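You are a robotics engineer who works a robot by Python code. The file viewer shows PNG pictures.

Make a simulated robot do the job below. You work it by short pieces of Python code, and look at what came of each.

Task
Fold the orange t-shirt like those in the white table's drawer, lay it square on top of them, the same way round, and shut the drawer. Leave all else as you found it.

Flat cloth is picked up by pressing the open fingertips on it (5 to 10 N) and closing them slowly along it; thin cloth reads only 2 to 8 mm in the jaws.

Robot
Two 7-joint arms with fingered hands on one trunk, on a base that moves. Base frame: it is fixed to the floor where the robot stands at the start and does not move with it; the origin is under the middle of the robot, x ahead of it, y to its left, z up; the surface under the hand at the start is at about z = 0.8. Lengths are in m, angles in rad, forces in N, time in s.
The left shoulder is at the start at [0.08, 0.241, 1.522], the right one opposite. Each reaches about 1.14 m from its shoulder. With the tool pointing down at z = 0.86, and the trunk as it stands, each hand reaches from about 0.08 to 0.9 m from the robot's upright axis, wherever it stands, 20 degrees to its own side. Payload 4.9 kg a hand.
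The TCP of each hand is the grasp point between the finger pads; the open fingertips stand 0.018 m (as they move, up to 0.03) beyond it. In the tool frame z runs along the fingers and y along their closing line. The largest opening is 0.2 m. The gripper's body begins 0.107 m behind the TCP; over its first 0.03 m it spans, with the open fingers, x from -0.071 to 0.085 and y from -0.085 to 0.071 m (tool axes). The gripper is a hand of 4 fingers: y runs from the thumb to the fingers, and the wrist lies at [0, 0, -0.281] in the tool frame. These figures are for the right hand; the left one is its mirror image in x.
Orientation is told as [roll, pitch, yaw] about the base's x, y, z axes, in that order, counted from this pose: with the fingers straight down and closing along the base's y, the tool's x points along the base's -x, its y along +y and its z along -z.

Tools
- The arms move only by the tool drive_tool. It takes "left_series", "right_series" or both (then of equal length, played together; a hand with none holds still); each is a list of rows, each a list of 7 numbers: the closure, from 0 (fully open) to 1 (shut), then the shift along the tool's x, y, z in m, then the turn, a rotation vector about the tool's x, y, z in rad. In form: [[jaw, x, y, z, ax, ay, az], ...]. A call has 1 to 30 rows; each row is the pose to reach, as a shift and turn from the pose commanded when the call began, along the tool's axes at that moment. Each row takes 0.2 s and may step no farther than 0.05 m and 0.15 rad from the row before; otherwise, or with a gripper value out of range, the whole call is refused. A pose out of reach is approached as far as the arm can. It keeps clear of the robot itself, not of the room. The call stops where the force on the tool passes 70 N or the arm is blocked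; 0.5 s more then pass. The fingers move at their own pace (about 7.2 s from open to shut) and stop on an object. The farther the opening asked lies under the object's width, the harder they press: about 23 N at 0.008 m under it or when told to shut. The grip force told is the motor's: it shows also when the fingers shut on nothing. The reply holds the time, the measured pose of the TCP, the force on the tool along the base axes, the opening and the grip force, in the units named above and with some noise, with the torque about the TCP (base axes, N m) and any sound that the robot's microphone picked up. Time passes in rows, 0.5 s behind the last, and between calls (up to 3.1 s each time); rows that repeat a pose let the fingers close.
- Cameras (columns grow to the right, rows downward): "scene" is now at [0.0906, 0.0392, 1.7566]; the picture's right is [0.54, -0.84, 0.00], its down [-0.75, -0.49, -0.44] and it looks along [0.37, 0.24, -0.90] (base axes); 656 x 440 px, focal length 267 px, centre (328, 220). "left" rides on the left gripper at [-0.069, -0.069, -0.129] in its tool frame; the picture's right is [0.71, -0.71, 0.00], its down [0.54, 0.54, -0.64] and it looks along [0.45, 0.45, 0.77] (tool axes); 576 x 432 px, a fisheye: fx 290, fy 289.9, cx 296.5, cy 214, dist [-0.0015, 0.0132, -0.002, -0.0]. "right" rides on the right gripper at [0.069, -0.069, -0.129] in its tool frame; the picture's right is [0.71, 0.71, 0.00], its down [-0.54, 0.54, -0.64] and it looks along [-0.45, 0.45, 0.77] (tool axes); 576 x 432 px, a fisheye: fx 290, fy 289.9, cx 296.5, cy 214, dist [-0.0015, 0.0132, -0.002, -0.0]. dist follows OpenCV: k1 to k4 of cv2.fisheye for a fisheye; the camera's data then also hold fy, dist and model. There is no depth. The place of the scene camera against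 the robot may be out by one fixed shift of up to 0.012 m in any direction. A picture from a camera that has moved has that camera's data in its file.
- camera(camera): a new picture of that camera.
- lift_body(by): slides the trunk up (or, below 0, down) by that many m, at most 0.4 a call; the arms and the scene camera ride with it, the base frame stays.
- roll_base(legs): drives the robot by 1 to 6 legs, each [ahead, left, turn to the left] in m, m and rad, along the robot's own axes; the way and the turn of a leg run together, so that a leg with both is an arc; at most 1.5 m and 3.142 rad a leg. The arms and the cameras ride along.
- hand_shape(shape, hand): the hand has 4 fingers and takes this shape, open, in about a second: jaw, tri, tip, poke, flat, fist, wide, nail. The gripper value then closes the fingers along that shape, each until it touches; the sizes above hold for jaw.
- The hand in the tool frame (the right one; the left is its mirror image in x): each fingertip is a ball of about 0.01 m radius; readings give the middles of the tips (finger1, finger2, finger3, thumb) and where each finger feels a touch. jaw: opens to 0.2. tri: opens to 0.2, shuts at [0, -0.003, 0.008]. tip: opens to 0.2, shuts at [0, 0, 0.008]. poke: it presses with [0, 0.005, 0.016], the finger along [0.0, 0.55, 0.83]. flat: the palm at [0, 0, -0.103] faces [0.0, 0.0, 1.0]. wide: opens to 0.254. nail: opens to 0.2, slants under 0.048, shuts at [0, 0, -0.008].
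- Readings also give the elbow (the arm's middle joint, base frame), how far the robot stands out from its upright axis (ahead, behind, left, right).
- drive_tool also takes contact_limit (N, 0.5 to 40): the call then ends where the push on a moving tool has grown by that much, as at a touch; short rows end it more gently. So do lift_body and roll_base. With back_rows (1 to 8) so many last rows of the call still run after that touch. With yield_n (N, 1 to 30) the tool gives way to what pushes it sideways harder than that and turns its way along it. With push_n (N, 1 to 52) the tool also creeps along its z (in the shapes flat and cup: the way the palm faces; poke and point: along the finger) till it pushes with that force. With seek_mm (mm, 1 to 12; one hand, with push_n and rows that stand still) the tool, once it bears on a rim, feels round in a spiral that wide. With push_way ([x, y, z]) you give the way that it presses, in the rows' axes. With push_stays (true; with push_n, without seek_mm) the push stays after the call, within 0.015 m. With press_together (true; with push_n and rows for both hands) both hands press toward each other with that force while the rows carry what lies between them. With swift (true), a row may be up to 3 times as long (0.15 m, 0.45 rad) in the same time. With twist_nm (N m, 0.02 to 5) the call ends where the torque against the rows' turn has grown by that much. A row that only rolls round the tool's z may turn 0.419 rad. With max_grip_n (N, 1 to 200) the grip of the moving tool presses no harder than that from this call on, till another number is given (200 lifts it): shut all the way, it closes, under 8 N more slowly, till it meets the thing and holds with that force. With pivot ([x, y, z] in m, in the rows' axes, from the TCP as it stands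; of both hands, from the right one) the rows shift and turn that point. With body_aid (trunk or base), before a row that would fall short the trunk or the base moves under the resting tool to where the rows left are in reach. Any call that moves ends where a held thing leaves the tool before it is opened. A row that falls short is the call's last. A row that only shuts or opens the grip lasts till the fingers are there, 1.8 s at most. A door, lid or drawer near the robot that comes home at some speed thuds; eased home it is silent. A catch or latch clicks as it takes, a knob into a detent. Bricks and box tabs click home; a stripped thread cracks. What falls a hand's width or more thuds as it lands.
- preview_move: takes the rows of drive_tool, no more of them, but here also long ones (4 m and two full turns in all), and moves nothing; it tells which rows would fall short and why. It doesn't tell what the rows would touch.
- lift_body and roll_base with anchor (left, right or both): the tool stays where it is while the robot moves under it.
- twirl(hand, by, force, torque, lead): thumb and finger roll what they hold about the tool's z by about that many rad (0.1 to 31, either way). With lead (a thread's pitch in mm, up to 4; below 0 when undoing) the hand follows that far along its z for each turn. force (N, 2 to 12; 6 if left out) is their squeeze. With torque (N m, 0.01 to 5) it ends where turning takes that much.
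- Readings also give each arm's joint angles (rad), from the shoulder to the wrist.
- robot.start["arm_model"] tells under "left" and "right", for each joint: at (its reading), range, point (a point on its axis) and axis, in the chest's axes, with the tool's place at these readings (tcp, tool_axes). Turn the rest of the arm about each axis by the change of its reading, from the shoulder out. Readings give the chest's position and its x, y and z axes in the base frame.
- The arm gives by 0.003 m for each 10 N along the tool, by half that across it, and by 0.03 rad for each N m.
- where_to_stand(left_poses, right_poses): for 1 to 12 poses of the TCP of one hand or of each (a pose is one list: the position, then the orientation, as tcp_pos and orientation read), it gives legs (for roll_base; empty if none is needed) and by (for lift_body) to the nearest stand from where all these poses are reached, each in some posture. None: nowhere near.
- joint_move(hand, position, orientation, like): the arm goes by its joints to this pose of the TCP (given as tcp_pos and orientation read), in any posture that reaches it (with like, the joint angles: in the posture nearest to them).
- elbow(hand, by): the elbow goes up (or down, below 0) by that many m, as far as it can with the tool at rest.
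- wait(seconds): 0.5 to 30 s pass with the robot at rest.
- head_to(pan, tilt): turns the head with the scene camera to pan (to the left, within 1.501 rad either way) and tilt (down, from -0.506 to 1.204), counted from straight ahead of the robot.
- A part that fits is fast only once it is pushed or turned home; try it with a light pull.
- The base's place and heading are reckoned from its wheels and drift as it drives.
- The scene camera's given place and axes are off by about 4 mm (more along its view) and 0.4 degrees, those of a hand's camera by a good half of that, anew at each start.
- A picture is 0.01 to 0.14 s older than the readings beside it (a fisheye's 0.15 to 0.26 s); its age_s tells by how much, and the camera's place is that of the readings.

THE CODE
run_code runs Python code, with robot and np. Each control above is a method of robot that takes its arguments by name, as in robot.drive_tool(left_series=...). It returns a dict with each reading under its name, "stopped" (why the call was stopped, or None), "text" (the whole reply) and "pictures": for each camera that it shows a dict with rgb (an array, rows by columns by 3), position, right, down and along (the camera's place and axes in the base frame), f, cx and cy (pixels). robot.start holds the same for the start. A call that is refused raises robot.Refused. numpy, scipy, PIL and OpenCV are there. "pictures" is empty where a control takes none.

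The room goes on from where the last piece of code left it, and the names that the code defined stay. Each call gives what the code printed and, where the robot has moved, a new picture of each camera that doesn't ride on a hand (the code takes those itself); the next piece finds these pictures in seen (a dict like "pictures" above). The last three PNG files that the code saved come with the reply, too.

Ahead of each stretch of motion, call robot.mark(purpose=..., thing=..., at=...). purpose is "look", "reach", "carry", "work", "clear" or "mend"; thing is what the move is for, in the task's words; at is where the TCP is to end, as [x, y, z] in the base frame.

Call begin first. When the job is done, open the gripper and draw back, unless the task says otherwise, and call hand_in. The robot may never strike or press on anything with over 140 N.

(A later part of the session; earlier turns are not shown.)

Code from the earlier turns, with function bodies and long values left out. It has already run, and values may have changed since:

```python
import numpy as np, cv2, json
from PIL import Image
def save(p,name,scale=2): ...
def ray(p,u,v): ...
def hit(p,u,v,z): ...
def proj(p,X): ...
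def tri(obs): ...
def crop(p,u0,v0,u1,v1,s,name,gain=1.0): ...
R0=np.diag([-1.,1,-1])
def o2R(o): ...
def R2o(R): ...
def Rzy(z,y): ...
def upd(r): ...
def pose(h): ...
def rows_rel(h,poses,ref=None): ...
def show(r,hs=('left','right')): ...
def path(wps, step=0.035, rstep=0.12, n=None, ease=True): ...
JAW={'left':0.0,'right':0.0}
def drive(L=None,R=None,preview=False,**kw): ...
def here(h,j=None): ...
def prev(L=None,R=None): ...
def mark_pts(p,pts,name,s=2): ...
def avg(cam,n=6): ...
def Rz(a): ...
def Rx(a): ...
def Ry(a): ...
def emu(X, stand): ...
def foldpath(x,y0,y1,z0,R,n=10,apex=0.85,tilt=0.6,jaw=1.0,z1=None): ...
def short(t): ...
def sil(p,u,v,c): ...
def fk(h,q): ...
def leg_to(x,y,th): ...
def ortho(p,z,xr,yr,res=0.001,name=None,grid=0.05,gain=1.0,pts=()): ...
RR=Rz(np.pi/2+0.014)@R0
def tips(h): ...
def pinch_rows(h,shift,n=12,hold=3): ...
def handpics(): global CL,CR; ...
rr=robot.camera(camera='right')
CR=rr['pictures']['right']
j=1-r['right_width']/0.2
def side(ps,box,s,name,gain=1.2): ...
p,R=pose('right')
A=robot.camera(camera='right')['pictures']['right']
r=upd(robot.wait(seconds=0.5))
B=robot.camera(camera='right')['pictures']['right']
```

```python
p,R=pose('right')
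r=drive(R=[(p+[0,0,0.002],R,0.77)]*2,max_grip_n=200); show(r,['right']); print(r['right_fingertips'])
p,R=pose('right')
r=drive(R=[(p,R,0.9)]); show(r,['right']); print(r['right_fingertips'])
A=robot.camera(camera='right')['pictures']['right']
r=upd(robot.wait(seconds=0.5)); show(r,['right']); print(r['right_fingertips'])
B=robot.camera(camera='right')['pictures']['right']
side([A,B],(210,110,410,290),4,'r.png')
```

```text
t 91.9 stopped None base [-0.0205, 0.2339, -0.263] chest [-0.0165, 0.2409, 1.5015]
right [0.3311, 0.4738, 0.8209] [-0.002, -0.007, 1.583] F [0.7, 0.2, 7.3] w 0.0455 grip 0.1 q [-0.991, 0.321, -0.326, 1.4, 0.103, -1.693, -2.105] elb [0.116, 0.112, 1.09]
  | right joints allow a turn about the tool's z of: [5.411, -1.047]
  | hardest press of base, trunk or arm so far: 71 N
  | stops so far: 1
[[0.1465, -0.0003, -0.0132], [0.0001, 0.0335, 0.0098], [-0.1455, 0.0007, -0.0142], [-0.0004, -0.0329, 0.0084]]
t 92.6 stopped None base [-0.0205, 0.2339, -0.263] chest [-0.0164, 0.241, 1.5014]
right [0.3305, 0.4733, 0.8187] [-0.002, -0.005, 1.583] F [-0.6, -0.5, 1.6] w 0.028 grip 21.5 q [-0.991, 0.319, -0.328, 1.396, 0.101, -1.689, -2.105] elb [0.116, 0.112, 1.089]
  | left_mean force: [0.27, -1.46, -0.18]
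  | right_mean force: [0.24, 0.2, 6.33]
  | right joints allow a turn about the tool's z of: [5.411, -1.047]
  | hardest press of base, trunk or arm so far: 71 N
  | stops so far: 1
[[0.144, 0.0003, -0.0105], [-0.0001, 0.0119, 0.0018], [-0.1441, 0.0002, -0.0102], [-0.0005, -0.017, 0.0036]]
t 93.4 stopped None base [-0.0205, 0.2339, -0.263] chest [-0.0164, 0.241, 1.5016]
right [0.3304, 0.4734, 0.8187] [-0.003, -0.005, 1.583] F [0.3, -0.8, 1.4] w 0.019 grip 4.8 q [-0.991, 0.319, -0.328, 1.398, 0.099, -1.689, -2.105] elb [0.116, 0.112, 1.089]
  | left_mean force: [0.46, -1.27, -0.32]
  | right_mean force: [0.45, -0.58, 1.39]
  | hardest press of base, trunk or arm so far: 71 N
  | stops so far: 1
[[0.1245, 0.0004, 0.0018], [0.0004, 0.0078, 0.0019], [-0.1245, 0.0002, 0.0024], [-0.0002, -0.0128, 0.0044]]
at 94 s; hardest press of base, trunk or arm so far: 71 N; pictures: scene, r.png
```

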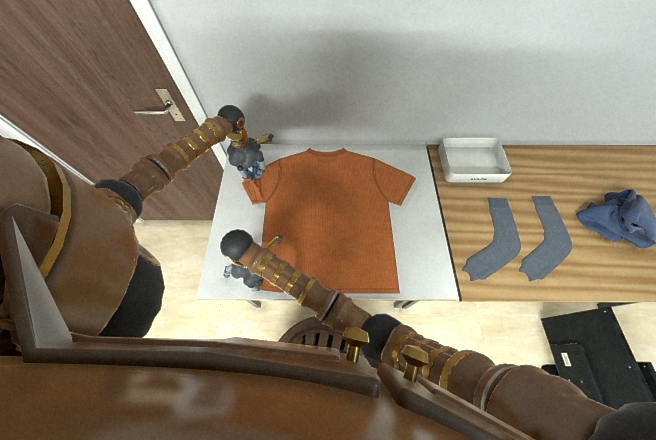

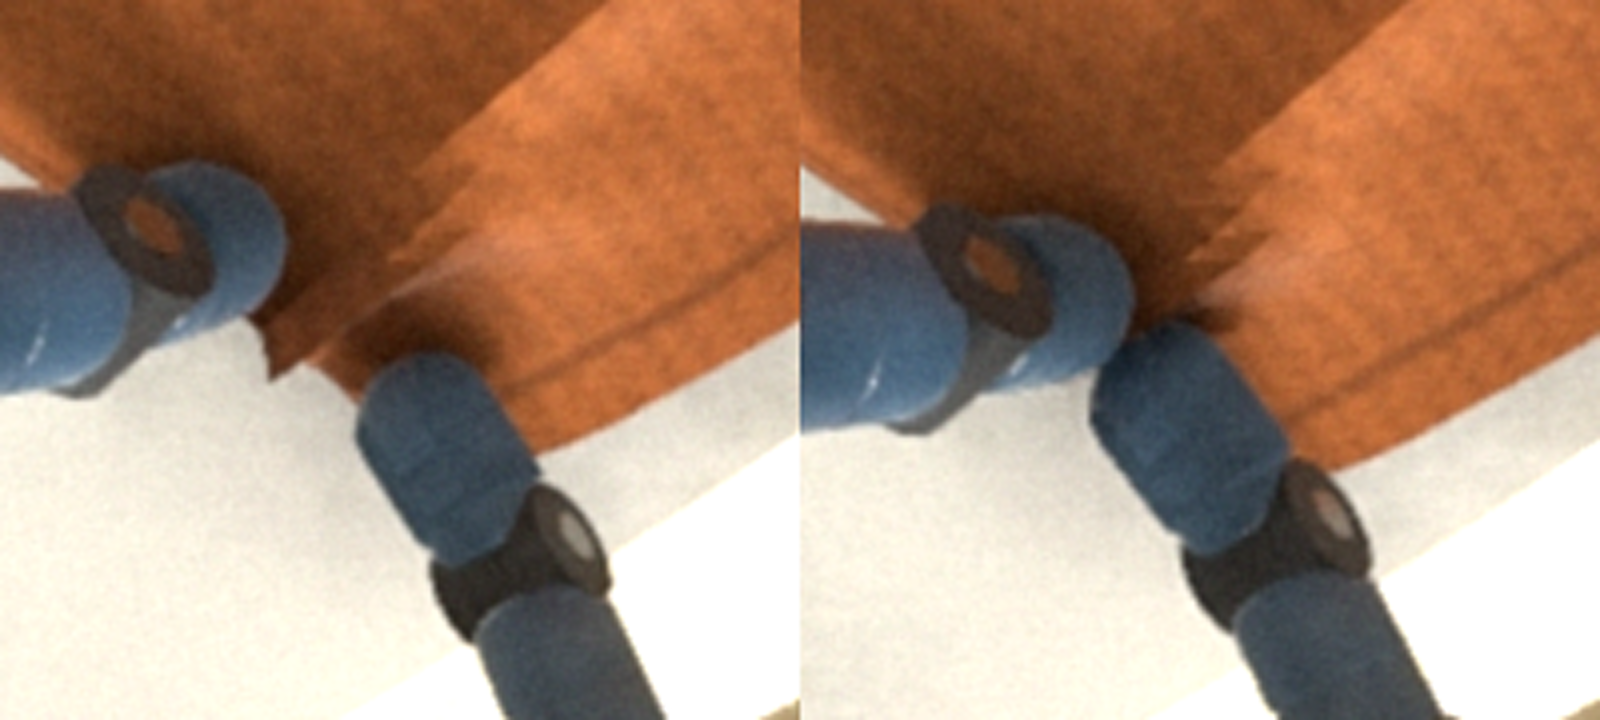

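```python
p,R=pose('right')
g=np.array([0.328,0.474,0.8215])
WR=[(g+[0,0,0.005],RR,0.74)]*3+[(g,RR,0.74)]
r=drive(R=WR); show(r,['right'])
r=drive(R=[here('right')]*5,push_n=7); show(r,['right']); print(r['right_fingertips'])
p,R=pose('right')
WR=[(p+[0.003*k,0,-dz],R,1.0) for k,dz in zip((1,2,3,3,3),(0.002,0.005,0.007,0.007,0.007))]
r=drive(R=WR); show(r,['right']); print(r['right_fingertips'])
A=robot.camera(camera='right')['pictures']['right']
side([A],(160,60,460,300),4,'r.png')
```

```text
t 96.2 stopped stopped in row 2 (left hand): the held thing left the tool; the commanded pose is now the measured one base [-0.0205, 0.2339, -0.263] chest [-0.0164, 0.241, 1.5015]
right [0.3276, 0.4736, 0.8261] [-0.003, -0.005, 1.583] F [-0.1, -0.6, 1.4] w 0.0355 grip 0.0 q [-0.991, 0.316, -0.33, 1.419, 0.099, -1.709, -2.1] elb [0.115, 0.111, 1.089]
  | right joints allow a turn about the tool's z of: [5.411, -1.047]
  | hardest press of base, trunk or arm so far: 71 N
  | stops so far: 1
  | stopped in row 2 (left hand): the held thing left the tool; the commanded pose is now the measured one
t 97.5 stopped None base [-0.0205, 0.2339, -0.263] chest [-0.0165, 0.241, 1.5016]
right [0.3279, 0.4738, 0.821] [-0.003, -0.005, 1.585] F [2.2, 0.9, 3.1] w 0.0522 grip 0.0 q [-0.991, 0.316, -0.332, 1.405, 0.101, -1.696, -2.1] elb [0.115, 0.111, 1.089]
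  | left_mean force: [0.44, -1.46, -0.65]
  | right_mean force: [0.33, 0.62, 1.83]
  | right joints allow a turn about the tool's z of: [5.411, -1.047]
  | hardest press of base, trunk or arm so far: 71 N
  | stops so far: 1
[[0.1457, -0.0004, -0.0144], [-0.0004, 0.0358, 0.0074], [-0.1462, -0.0002, -0.0127], [-0.0003, -0.036, 0.0074]]
t 99.1 stopped None base [-0.0205, 0.2339, -0.263] chest [-0.0172, 0.2405, 1.5016]
right [0.3375, 0.4747, 0.819] [-0.009, -0.007, 1.585] F [-1.4, -0.4, 14.5] w 0.024 grip 0.0 q [-0.984, 0.328, -0.33, 1.382, 0.099, -1.681, -2.11] elb [0.12, 0.114, 1.091]
  | left_mean force: [0.75, -1.77, -0.68]
  | right_mean force: [-0.8, -0.82, 16.05]
  | right joints allow a turn about the tool's z of: [5.411, -1.047]
  | hardest press of base, trunk or arm so far: 71 N
  | stops so far: 1
[[0.1457, -0.0004, -0.0144], [-0.0005, 0.0165, 0.0073], [-0.1462, -0.0002, -0.0127], [0.0002, -0.0213, 0.0071]]
at 99 s; hardest press of base, trunk or arm so far: 71 N; pictures: scene, r.png
```

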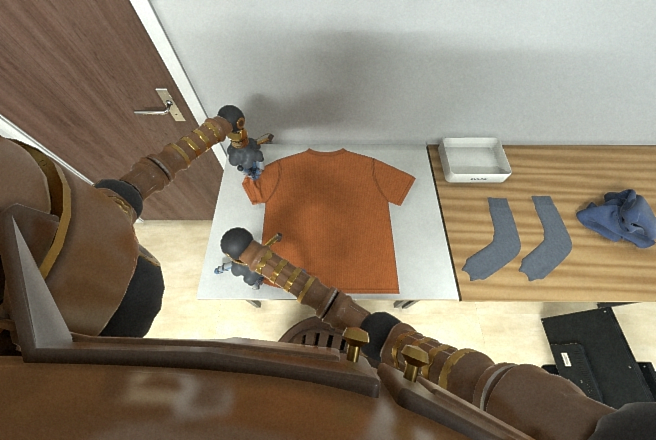

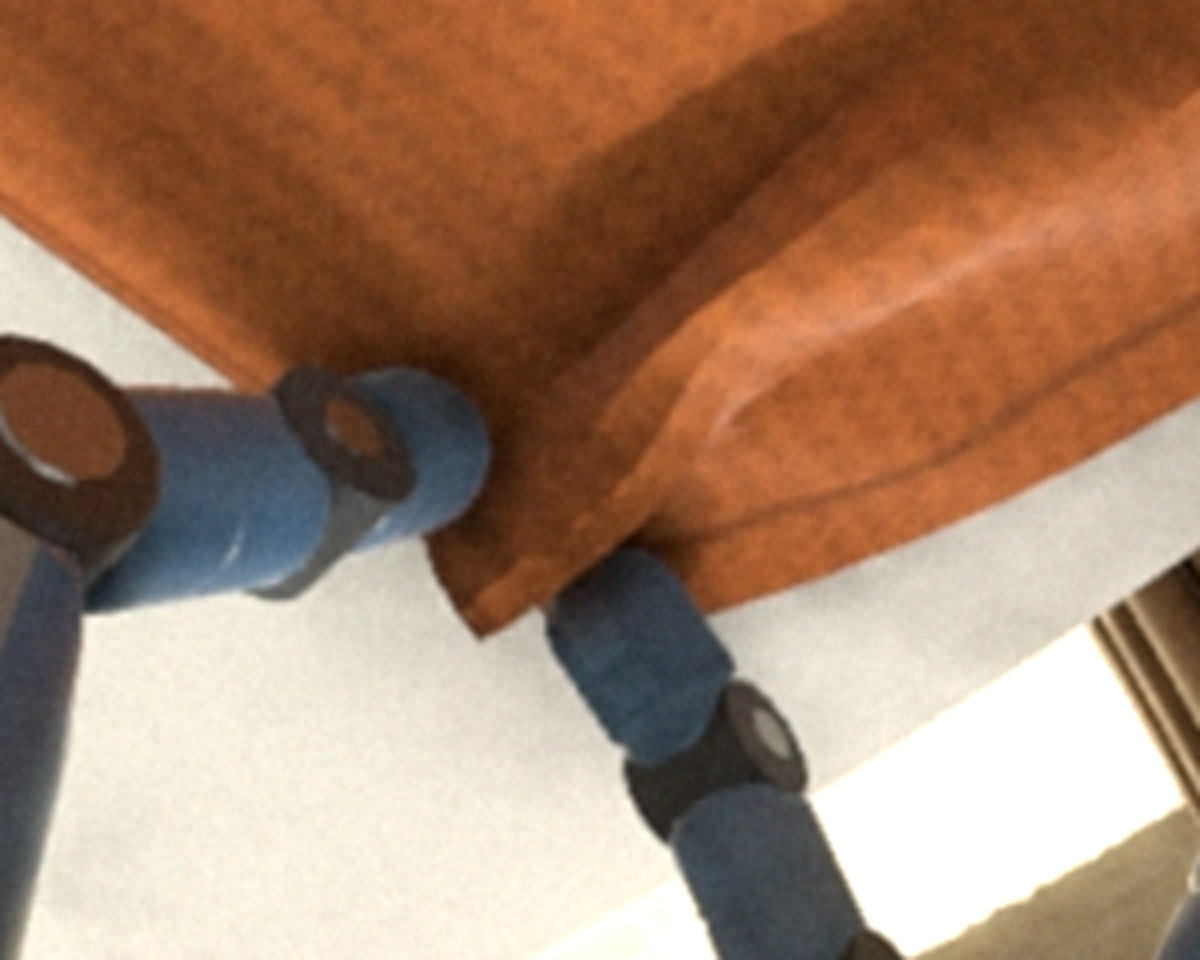

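```python
r=upd(robot.wait(seconds=0.5)); show(r); print(r['right_fingertips'],r['left_fingertips'])
A=robot.camera(camera='right')['pictures']['right']
side([A],(160,60,460,300),4,'r.png')
CL=avg('left',3); save(CL,'l.png'); PS=avg('scene',6); crop(PS,210,130,330,310,6,'c.png',gain=1.3)
```

```text
t 102.1 stopped None base [-0.0205, 0.2339, -0.263] chest [-0.0169, 0.2406, 1.5016]
left [0.739, 0.5549, 0.8521] [0.0, 0.002, -0.201] F [0.7, -1.5, -0.9] w 0.0 grip 22.8 q [1.199, 0.929, -1.623, 1.344, 0.944, -1.395, 1.857] elb [0.364, 0.711, 1.232]
right [0.3378, 0.4745, 0.8186] [-0.009, -0.007, 1.585] F [-0.2, 1.2, 13.0] w 0.0095 grip 22.9 q [-0.984, 0.33, -0.33, 1.382, 0.099, -1.681, -2.11] elb [0.12, 0.114, 1.091]
  | left_mean force: [0.75, -1.47, -0.84]
  | right_mean force: [0.06, 0.97, 13.24]
  | hardest press of base, trunk or arm so far: 71 N
  | stops so far: 1
[[0.116, -0.0002, 0.0052], [-0.0005, -0.0004, 0.0063], [-0.117, -0.0003, 0.0057], [0.0003, -0.0197, 0.0062]] [[-0.0092, -0.001, 0.0128], [-0.0004, 0.0074, 0.0104], [0.0085, -0.0017, 0.0127], [0.0001, -0.0118, 0.0117]]
at 105 s; hardest press of base, trunk or arm so far: 71 N; pictures: scene, r.png, l.png, c.png
```

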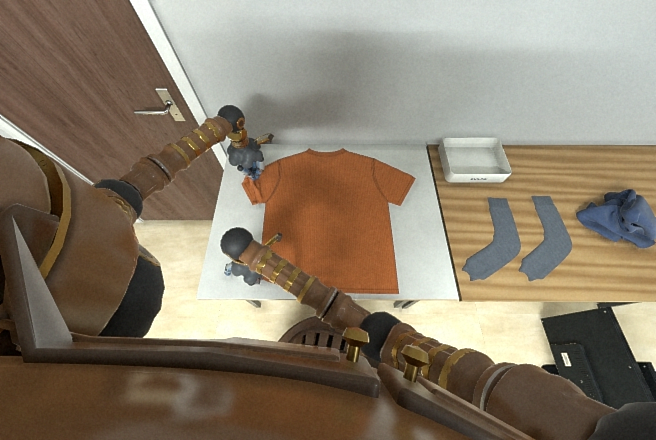

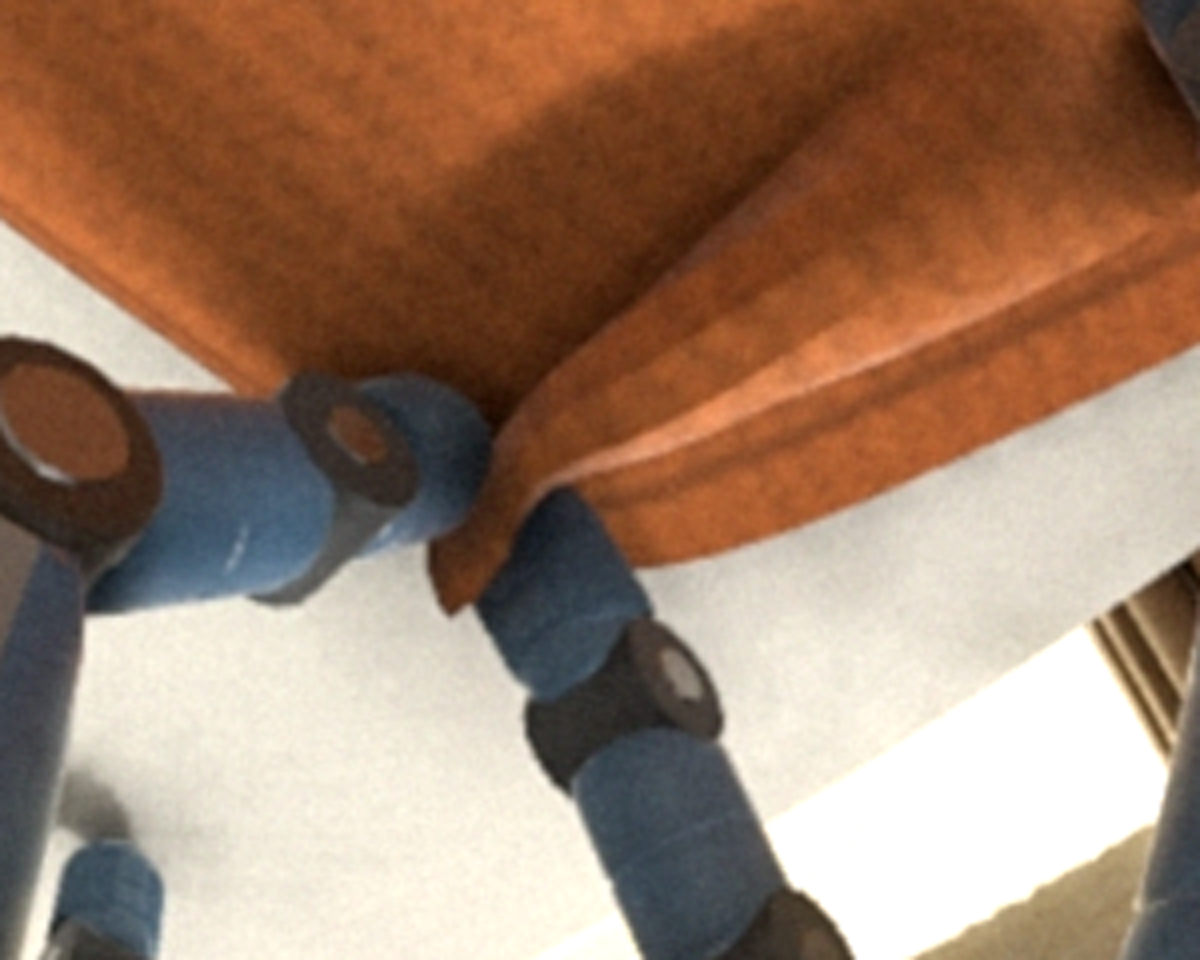

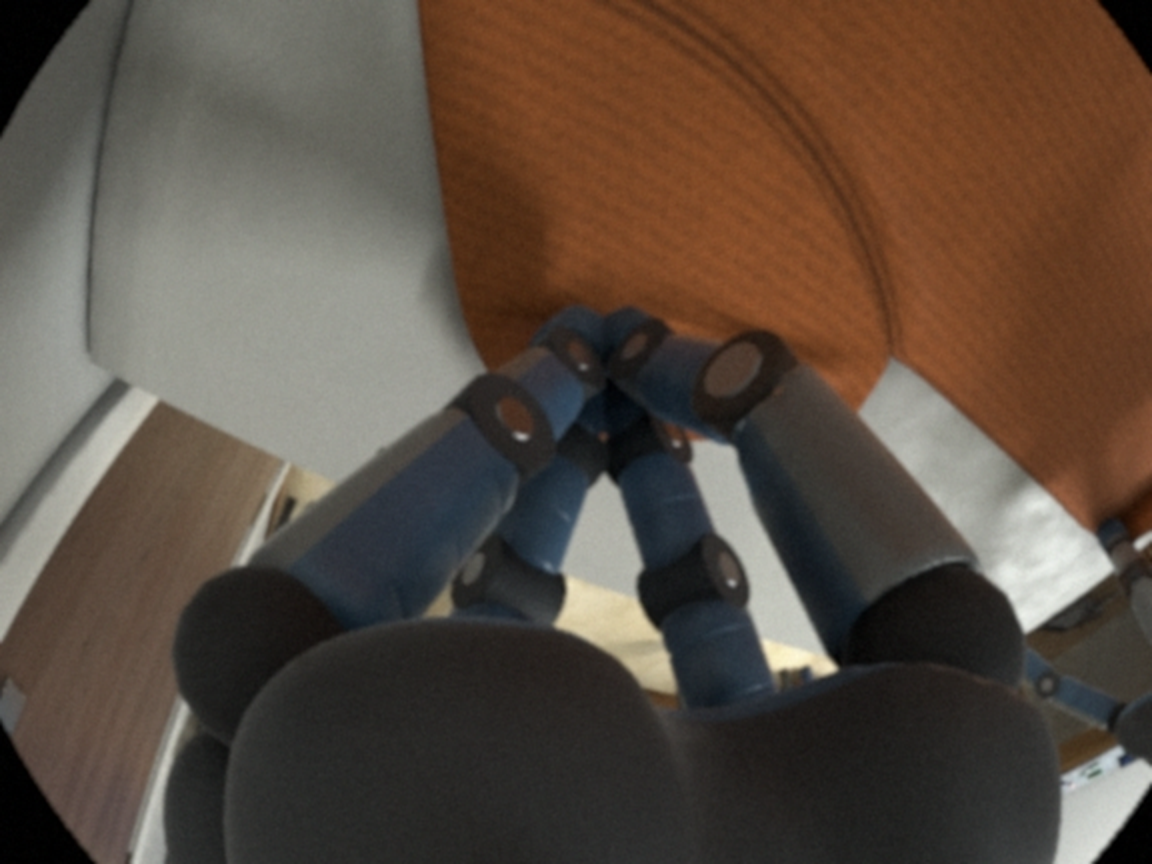

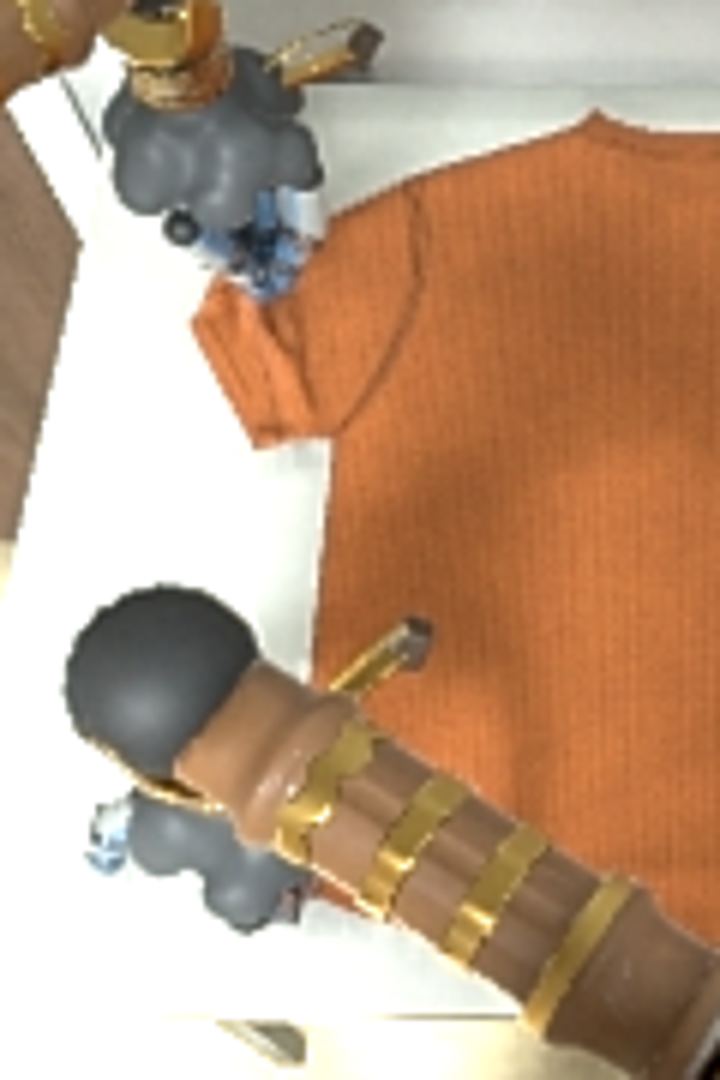

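```python
robot.mark(purpose="mend",thing="orange t-shirt (pinch the left sleeve again)",at=[0.73,0.565,0.82])
r=upd(robot.hand_shape(shape='tip',hand='left')); show(r); JAW['left']=0.0
CL=avg('left',3); save(CL,'l.png')
ortho(CL,0.803,(0.55,0.9),(0.35,0.7),res=0.0004,name='l2.png',grid=0.02,gain=1.5)
```

```text
t 106.2 stopped None base [-0.0205, 0.2339, -0.263] chest [-0.0169, 0.2406, 1.5016]
left [0.739, 0.5548, 0.8521] [0.0, 0.002, -0.201] F [0.5, -1.6, -0.8] w 0.1872 grip 0.1 q [1.199, 0.929, -1.623, 1.346, 0.944, -1.396, 1.857] elb [0.364, 0.711, 1.232]
right [0.3378, 0.4745, 0.8186] [-0.009, -0.007, 1.585] F [-0.5, 1.2, 12.6] w 0.0095 grip 22.8 q [-0.984, 0.33, -0.33, 1.382, 0.099, -1.681, -2.11] elb [0.12, 0.114, 1.091]
  | hardest press of base, trunk or arm so far: 71 N
  | stops so far: 1
at 107 s; hardest press of base, trunk or arm so far: 71 N; pictures: scene, l.png, l2.png
```

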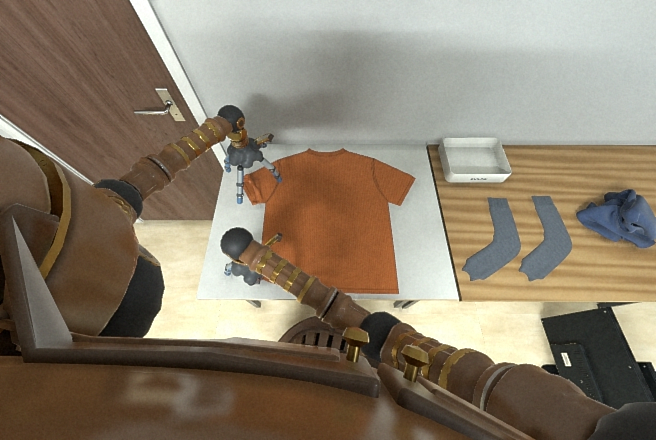

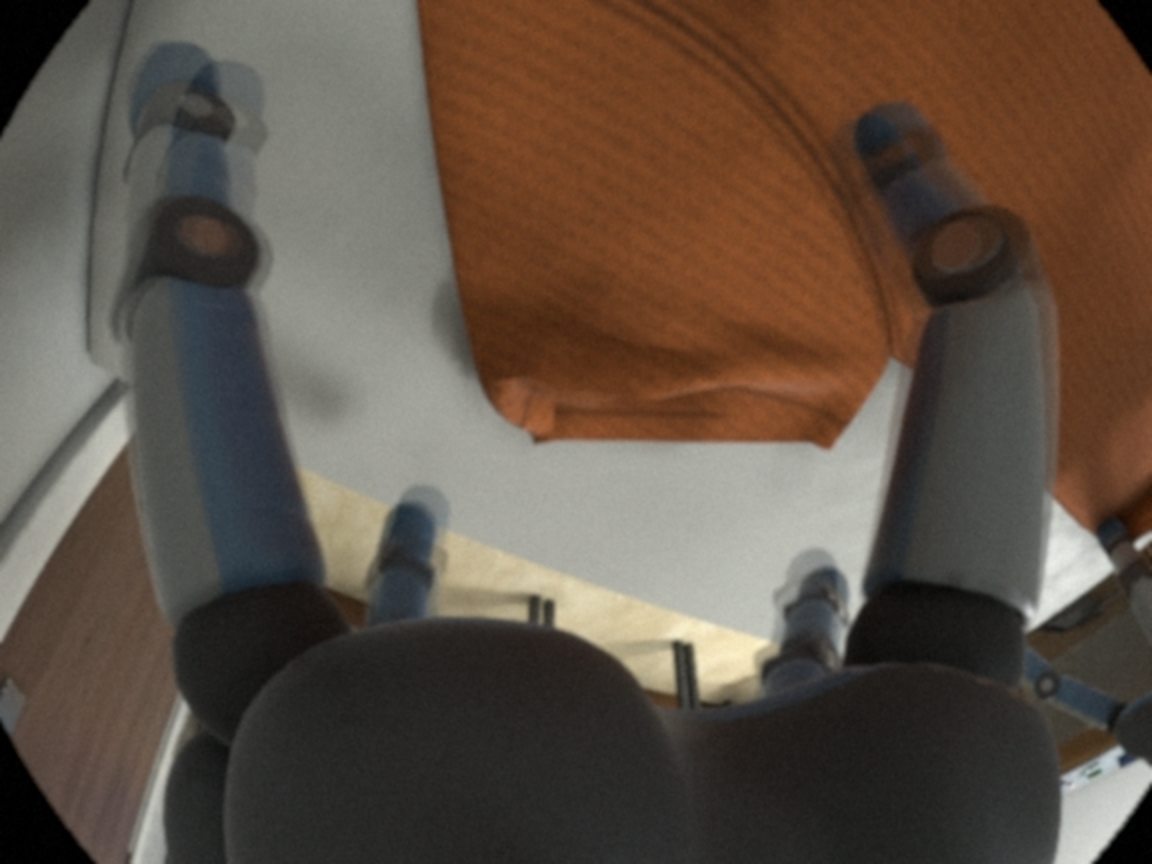

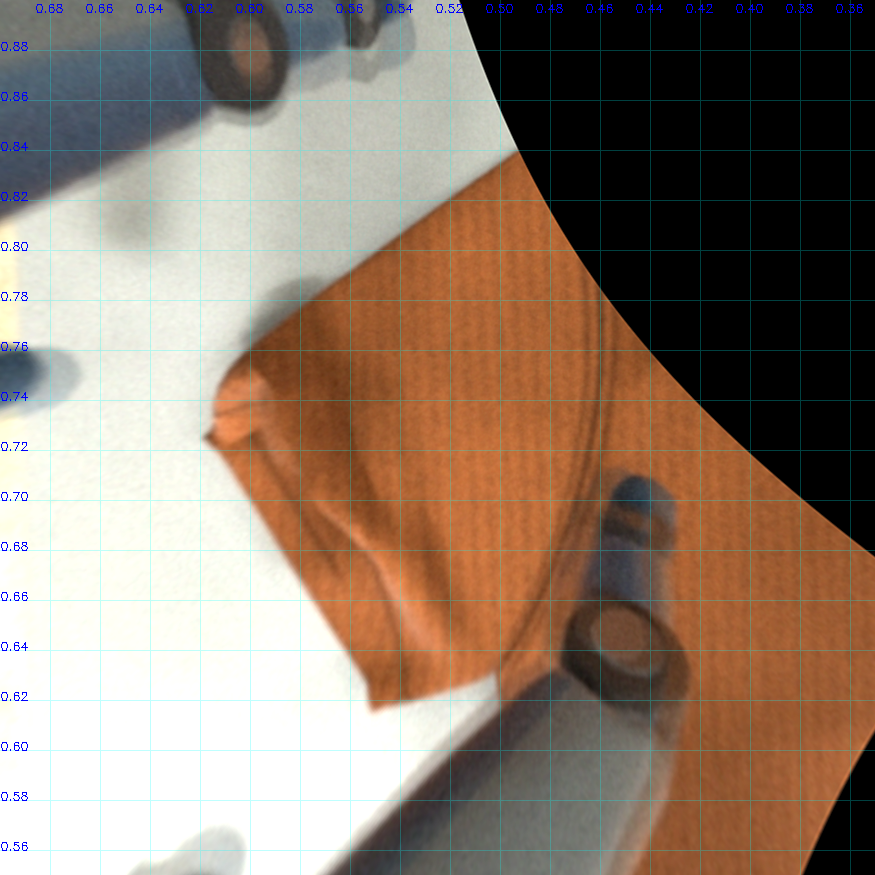

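```python
RL=Rz(0.651-np.pi)@R0
gl=np.array([0.755,0.575,0.8225])
WL=path([here('left',0.74),(gl+[0,0,0.018],RL,0.74)],n=27)
print(short(prev(L=WL)))
r=drive(L=WL); show(r)
CL=robot.camera(camera='left')['pictures']['left']
ortho(CL,0.803,(0.62,0.88),(0.44,0.7),res=0.0003,name='l2.png',grid=0.02,gain=1.5,pts=tips('left'))
PS=avg('scene',4); PS['position']=PS['position']+[0,0.008,0]; ortho(PS,0.803,(0.15,1.05),(-0.3,0.8),name='o.png')
```

```text
every row is in reach / left 
t 112.3 stopped None base [-0.0205, 0.2339, -0.263] chest [-0.0167, 0.2408, 1.5018]
left [0.7549, 0.5752, 0.8404] [0.0, -0.002, -2.494] F [0.0, -1.5, 0.1] w 0.0512 grip 0.1 q [1.127, 1.136, -1.883, 1.246, 1.223, -1.159, -0.394] elb [0.409, 0.727, 1.302]
right [0.3378, 0.4745, 0.8186] [-0.009, -0.007, 1.585] F [0.2, 1.2, 13.2] w 0.0095 grip 23.1 q [-0.984, 0.33, -0.33, 1.382, 0.099, -1.681, -2.11] elb [0.12, 0.114, 1.091]
  | left joints allow a turn about the tool's z of: [2.618, -3.665]
  | hardest press of base, trunk or arm so far: 71 N
  | stops so far: 1
at 112 s; hardest press of base, trunk or arm so far: 71 N; pictures: scene, l2.png, o.png
```

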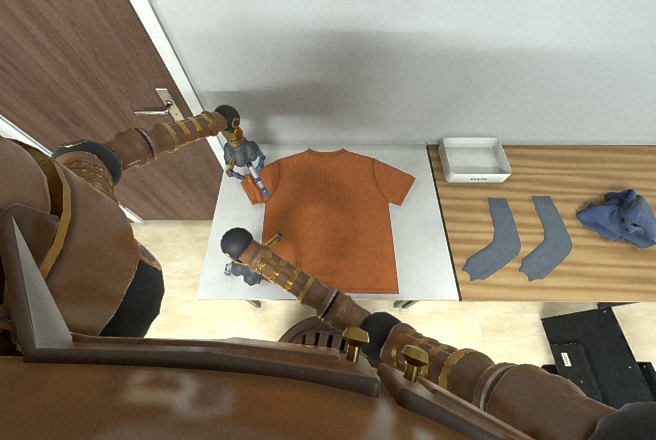

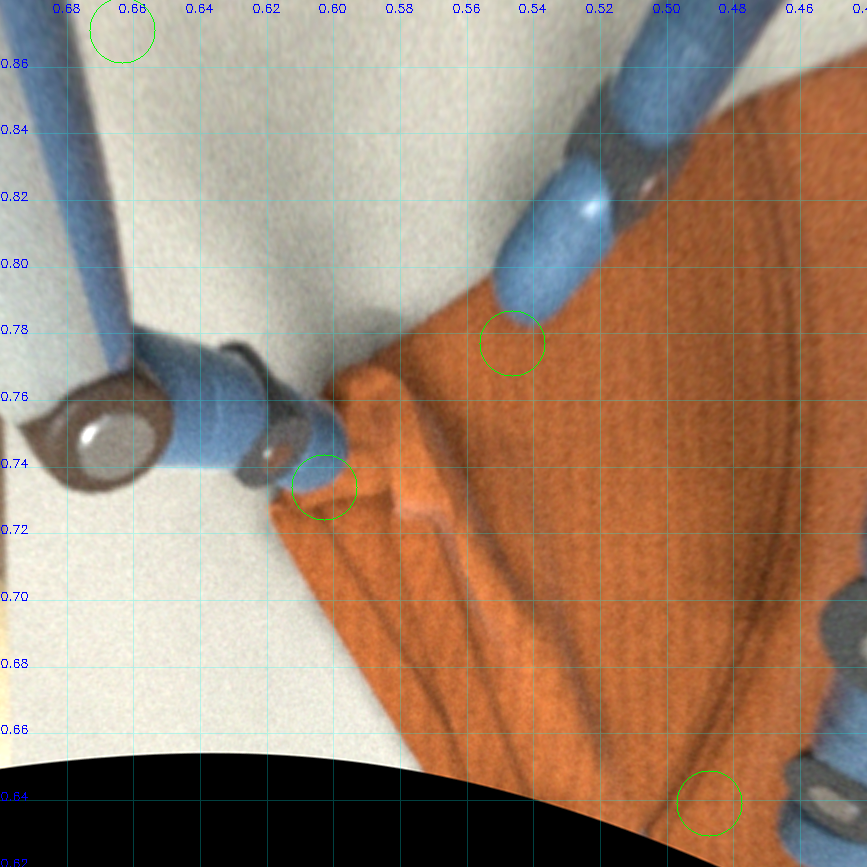

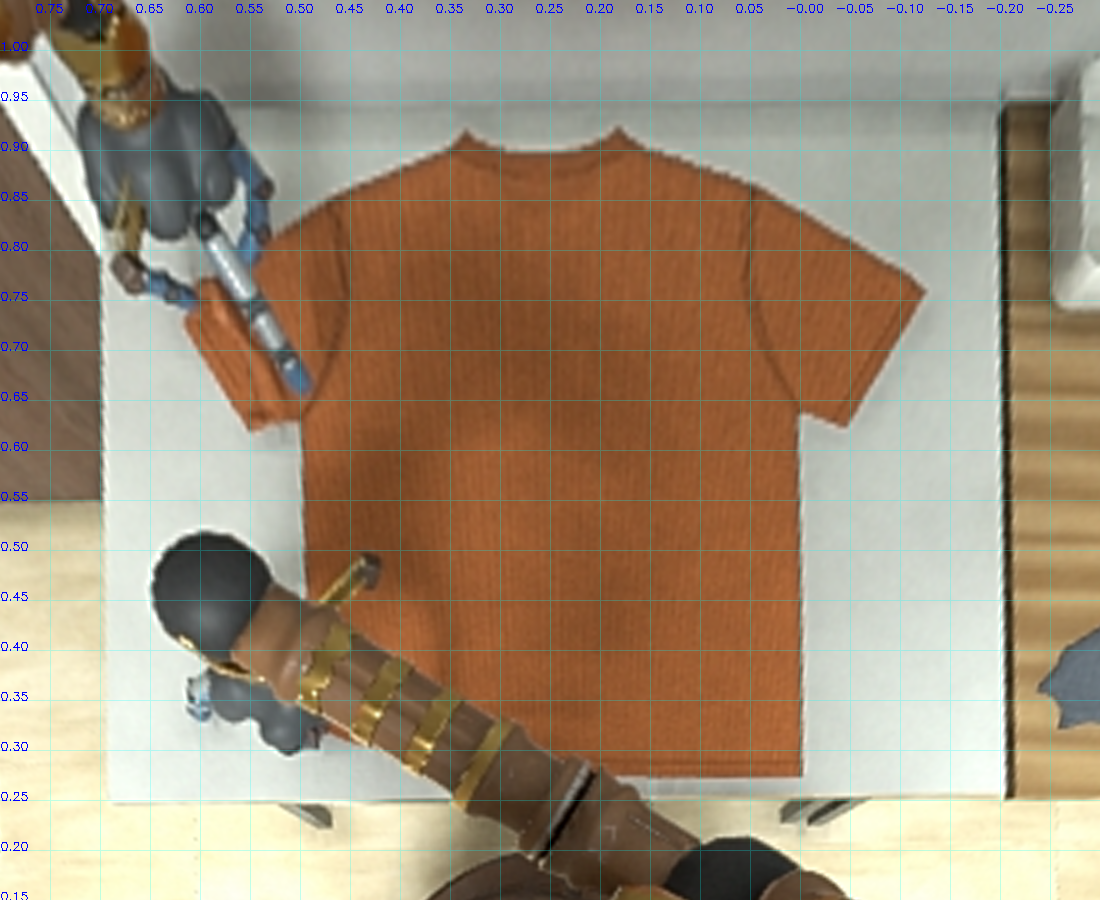

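```python
gl=np.array([0.7565,0.575,0.8225]); din=np.array([0.606,-0.795,0])
WL=[(gl+[0,0,0.008],RL,0.74),(gl+[0,0,0.002],RL,0.74),(gl,RL,0.74),(gl,RL,0.74)]
r=drive(L=WL); show(r,['left'])
def shut_rows(h,d,sh=0.018,dz=0.006,n=9):
    p,R=pose(h); d=np.array(d,float)
    return [(p+d*sh*min(1,(i+1)/6)+[0,0,-dz*min(1,(i+1)/3)],R,1.0) for i in range(n)]
r=drive(L=shut_rows('left',din,sh=0.015)); show(r); print(r['left_fingertips'])
A=robot.camera(camera='left')['pictures']['left']
side([A],(160,60,460,300),4,'l.png',gain=1.5)
```

```text
t 113.2 stopped None base [-0.0205, 0.2339, -0.263] chest [-0.0167, 0.2407, 1.5018]
left [0.7567, 0.5748, 0.8229] [0.0, -0.002, -2.491] F [0.9, -1.3, 0.4] w 0.0512 grip 0.0 q [1.108, 1.11, -1.88, 1.196, 1.218, -1.14, -0.415] elb [0.411, 0.717, 1.292]
  | left joints allow a turn about the tool's z of: [2.618, -3.665]
  | hardest press of base, trunk or arm so far: 71 N
  | stops so far: 1
t 115.5 stopped None base [-0.0205, 0.2339, -0.263] chest [-0.0177, 0.2401, 1.5018]
left [0.7665, 0.5627, 0.8206] [0.002, 0.0, -2.492] F [0.3, -1.6, 8.0] w 0.002 grip 23.1 q [1.07, 1.101, -1.862, 1.157, 1.22, -1.138, -0.421] elb [0.42, 0.705, 1.289]
right [0.3377, 0.4744, 0.8186] [-0.01, -0.007, 1.585] F [2.3, 1.8, 12.7] w 0.0095 grip 23.1 q [-0.984, 0.33, -0.33, 1.379, 0.099, -1.679, -2.112] elb [0.12, 0.114, 1.092]
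  | left_mean force: [0.42, -1.29, 8.26]
  | right_mean force: [2.81, 2.22, 12.55]
  | left joints allow a turn about the tool's z of: [2.618, -3.665]
  | hardest press of base, trunk or arm so far: 71 N
  | stops so far: 1
[[-0.1408, 0.0001, -0.0093], [-0.0001, 0.0131, 0.0077], [0.1406, 0.0003, -0.0091], [-0.0003, -0.0072, 0.0075]]
at 116 s; hardest press of base, trunk or arm so far: 71 N; pictures: scene, l.png
```

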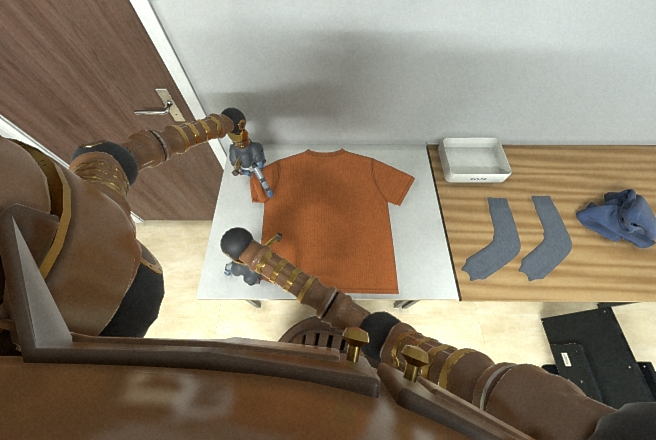

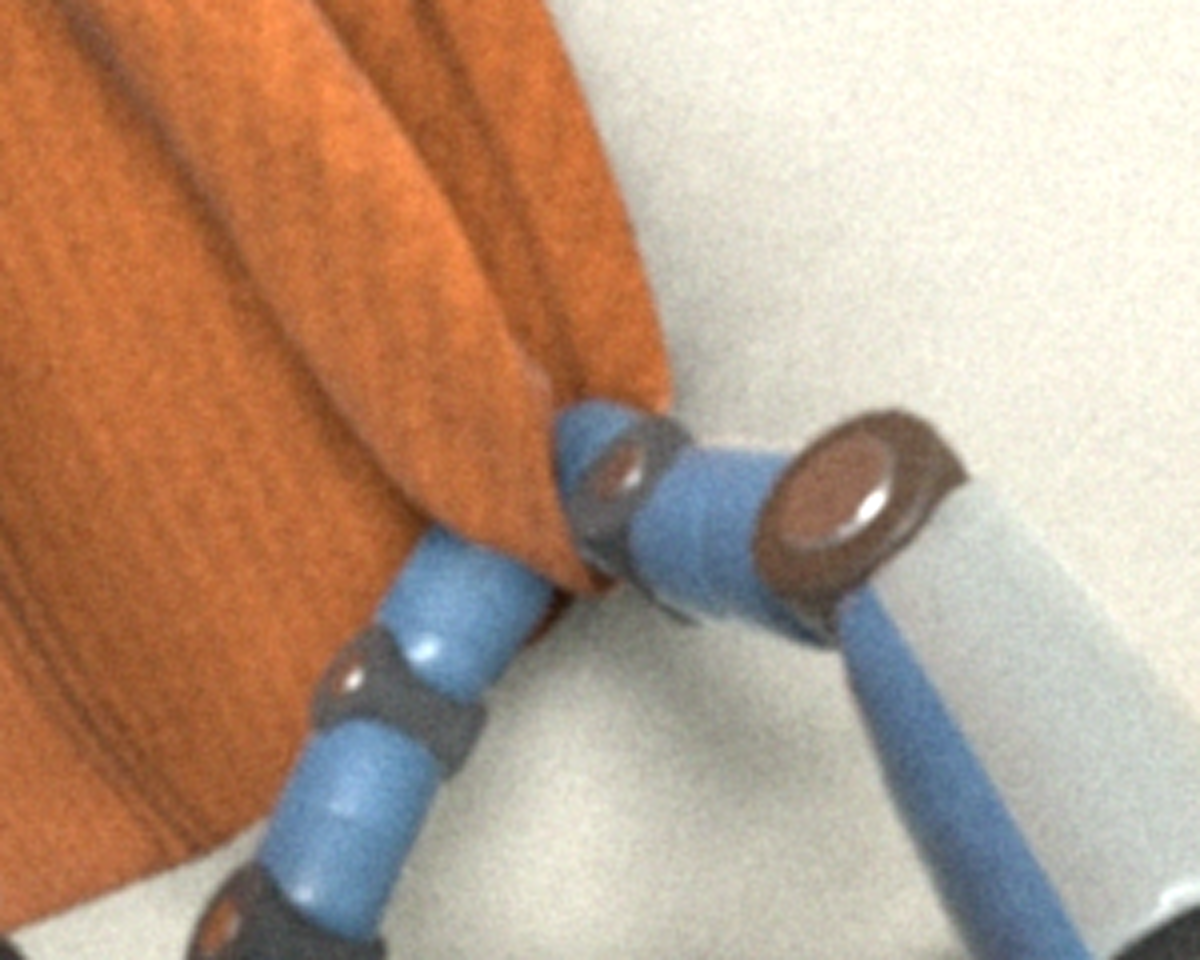

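```python
robot.mark(purpose="work",thing="orange t-shirt (fold the left side in)",at=[0.773,0.226,0.835])
def arc(p0,p1,R,yaw,n,apex=0.85,lift0=0.004,u1=1.0):
    p0=np.array(p0,float); p1=np.array(p1,float); d=np.linalg.norm((p1-p0)[:2])/2; out=[]
    tt=np.arange(1,n+1)/n; uu=(0.6*tt+0.4*(0.5-0.5*np.cos(np.pi*tt)))*u1
    for u in uu:
        a=np.pi*u; s=0.5-0.5*(0.55*np.cos(a)+0.45*(1-2*u))
        p=p0+(p1-p0)*s; p[2]+=apex*d*np.sin(a)+lift0*(1-u)
        w=np.clip((u-0.1)/0.7,0,1); w=w*w*(3-2*w)
        out.append((p,Rz(yaw*w)@R,1.0))
    return out
pl,Rl=pose('left'); pr,Rr=pose('right')
EL=np.array([0.773,0.228,0.835]); ER=np.array([0.34,0.294,0.833])
WL=arc(pl,EL,Rl,1.6,24,u1=0.92); WR=arc(pr,ER,RR,0,24,u1=0.92,lift0=0.008)
t_=prev(WL,WR); print(short(t_))
if t_.startswith('every'):
    r=drive(WL,WR); show(r)
    handpics()
    PS=avg('scene',4); PS['position']=PS['position']+[0,0.008,0]; ortho(PS,0.806,(0.15,1.05),(-0.3,0.8),name='o.png',gain=1.2)
```

```text
every row is in reach / left 
Traceback (most recent call last):
  File "code44", line 16, in <module>
    r=drive(WL,WR); show(r)
  File "code9", line 27, in drive
    r=upd(robot.drive_tool(**args,**kw))
          ~~~~~~~~~~~~~~~~^^^^^^^^^^^^^
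Refused: row 11 steps farther than a row can; nothing moved
at 116 s; hardest press of base, trunk or arm so far: 71 N; pictures: scene
```

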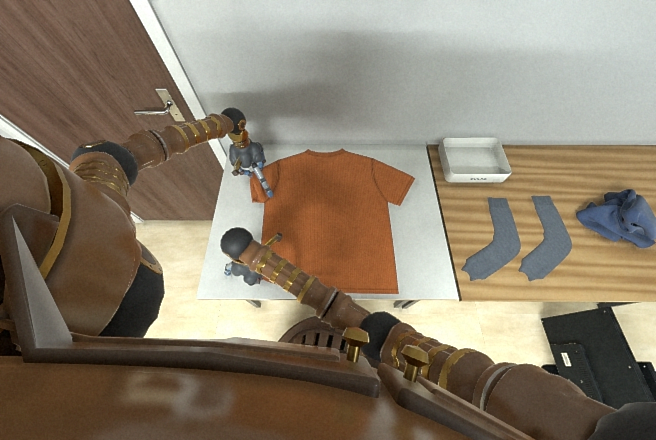

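```python
def arc(p0,p1,R,yaw,n,apex=0.85,lift0=0.004,u1=1.0):
    p0=np.array(p0,float); p1=np.array(p1,float); d=np.linalg.norm((p1-p0)[:2])/2; out=[]
    tt=np.arange(1,n+1)/n; uu=(0.6*tt+0.4*(0.5-0.5*np.cos(np.pi*tt)))*u1
    for t_,u in zip(tt,uu):
        a=np.pi*u; s=0.5-0.5*(0.55*np.cos(a)+0.45*(1-2*u))
        p=p0+(p1-p0)*s; p[2]+=apex*d*np.sin(a)+lift0*(1-u)
        w=np.clip((t_-0.12)/0.8,0,1); w=0.6*w+0.4*w*w*(3-2*w)
        out.append((p,Rz(yaw*w)@R,1.0))
    return out
WL=arc(pl,EL+[0,0,0.003],Rl,1.6,26,u1=0.92); WR=arc(pr,ER+[0,0,0.004],RR,0,26,u1=0.92,lift0=0.008)
r=drive(WL,WR); show(r)
handpics()
def top(name='o.png',z=0.806,xr=(0.15,1.05),yr=(-0.3,0.8),res=0.001,pts=(),n=4):
    global PS
    PS=avg('scene',n); PS['position']=PS['position']+[0,0.008,0]; return ortho(PS,z,xr,yr,res=res,name=name,gain=1.2,pts=pts)
top();
```

```text
t 121.3 stopped None base [-0.0205, 0.2339, -0.263] chest [-0.0159, 0.238, 1.5023]
left [0.7738, 0.243, 0.8676] [0.009, 0.0, -0.888] F [-0.8, -1.5, 0.8] w 0.0018 grip 22.7 q [0.588, 1.019, -1.599, 1.154, 1.054, -1.333, 1.587] elb [0.493, 0.53, 1.267]
right [0.3391, 0.3012, 0.8503] [0.009, 0.003, 1.585] F [2.0, -0.5, 2.4] w 0.0092 grip 23.3 q [-0.749, 0.045, -0.271, 1.808, 0.014, -1.859, -2.398] elb [0.04, 0.022, 1.058]
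  | left joints allow a turn about the tool's z of: [4.538, -1.571]
  | right joints allow a turn about the tool's z of: [5.411, -0.524]
  | hardest press of base, trunk or arm so far: 71 N
  | stops so far: 1
at 122 s; hardest press of base, trunk or arm so far: 71 N; pictures: scene, l.png, r.png, o.png
```

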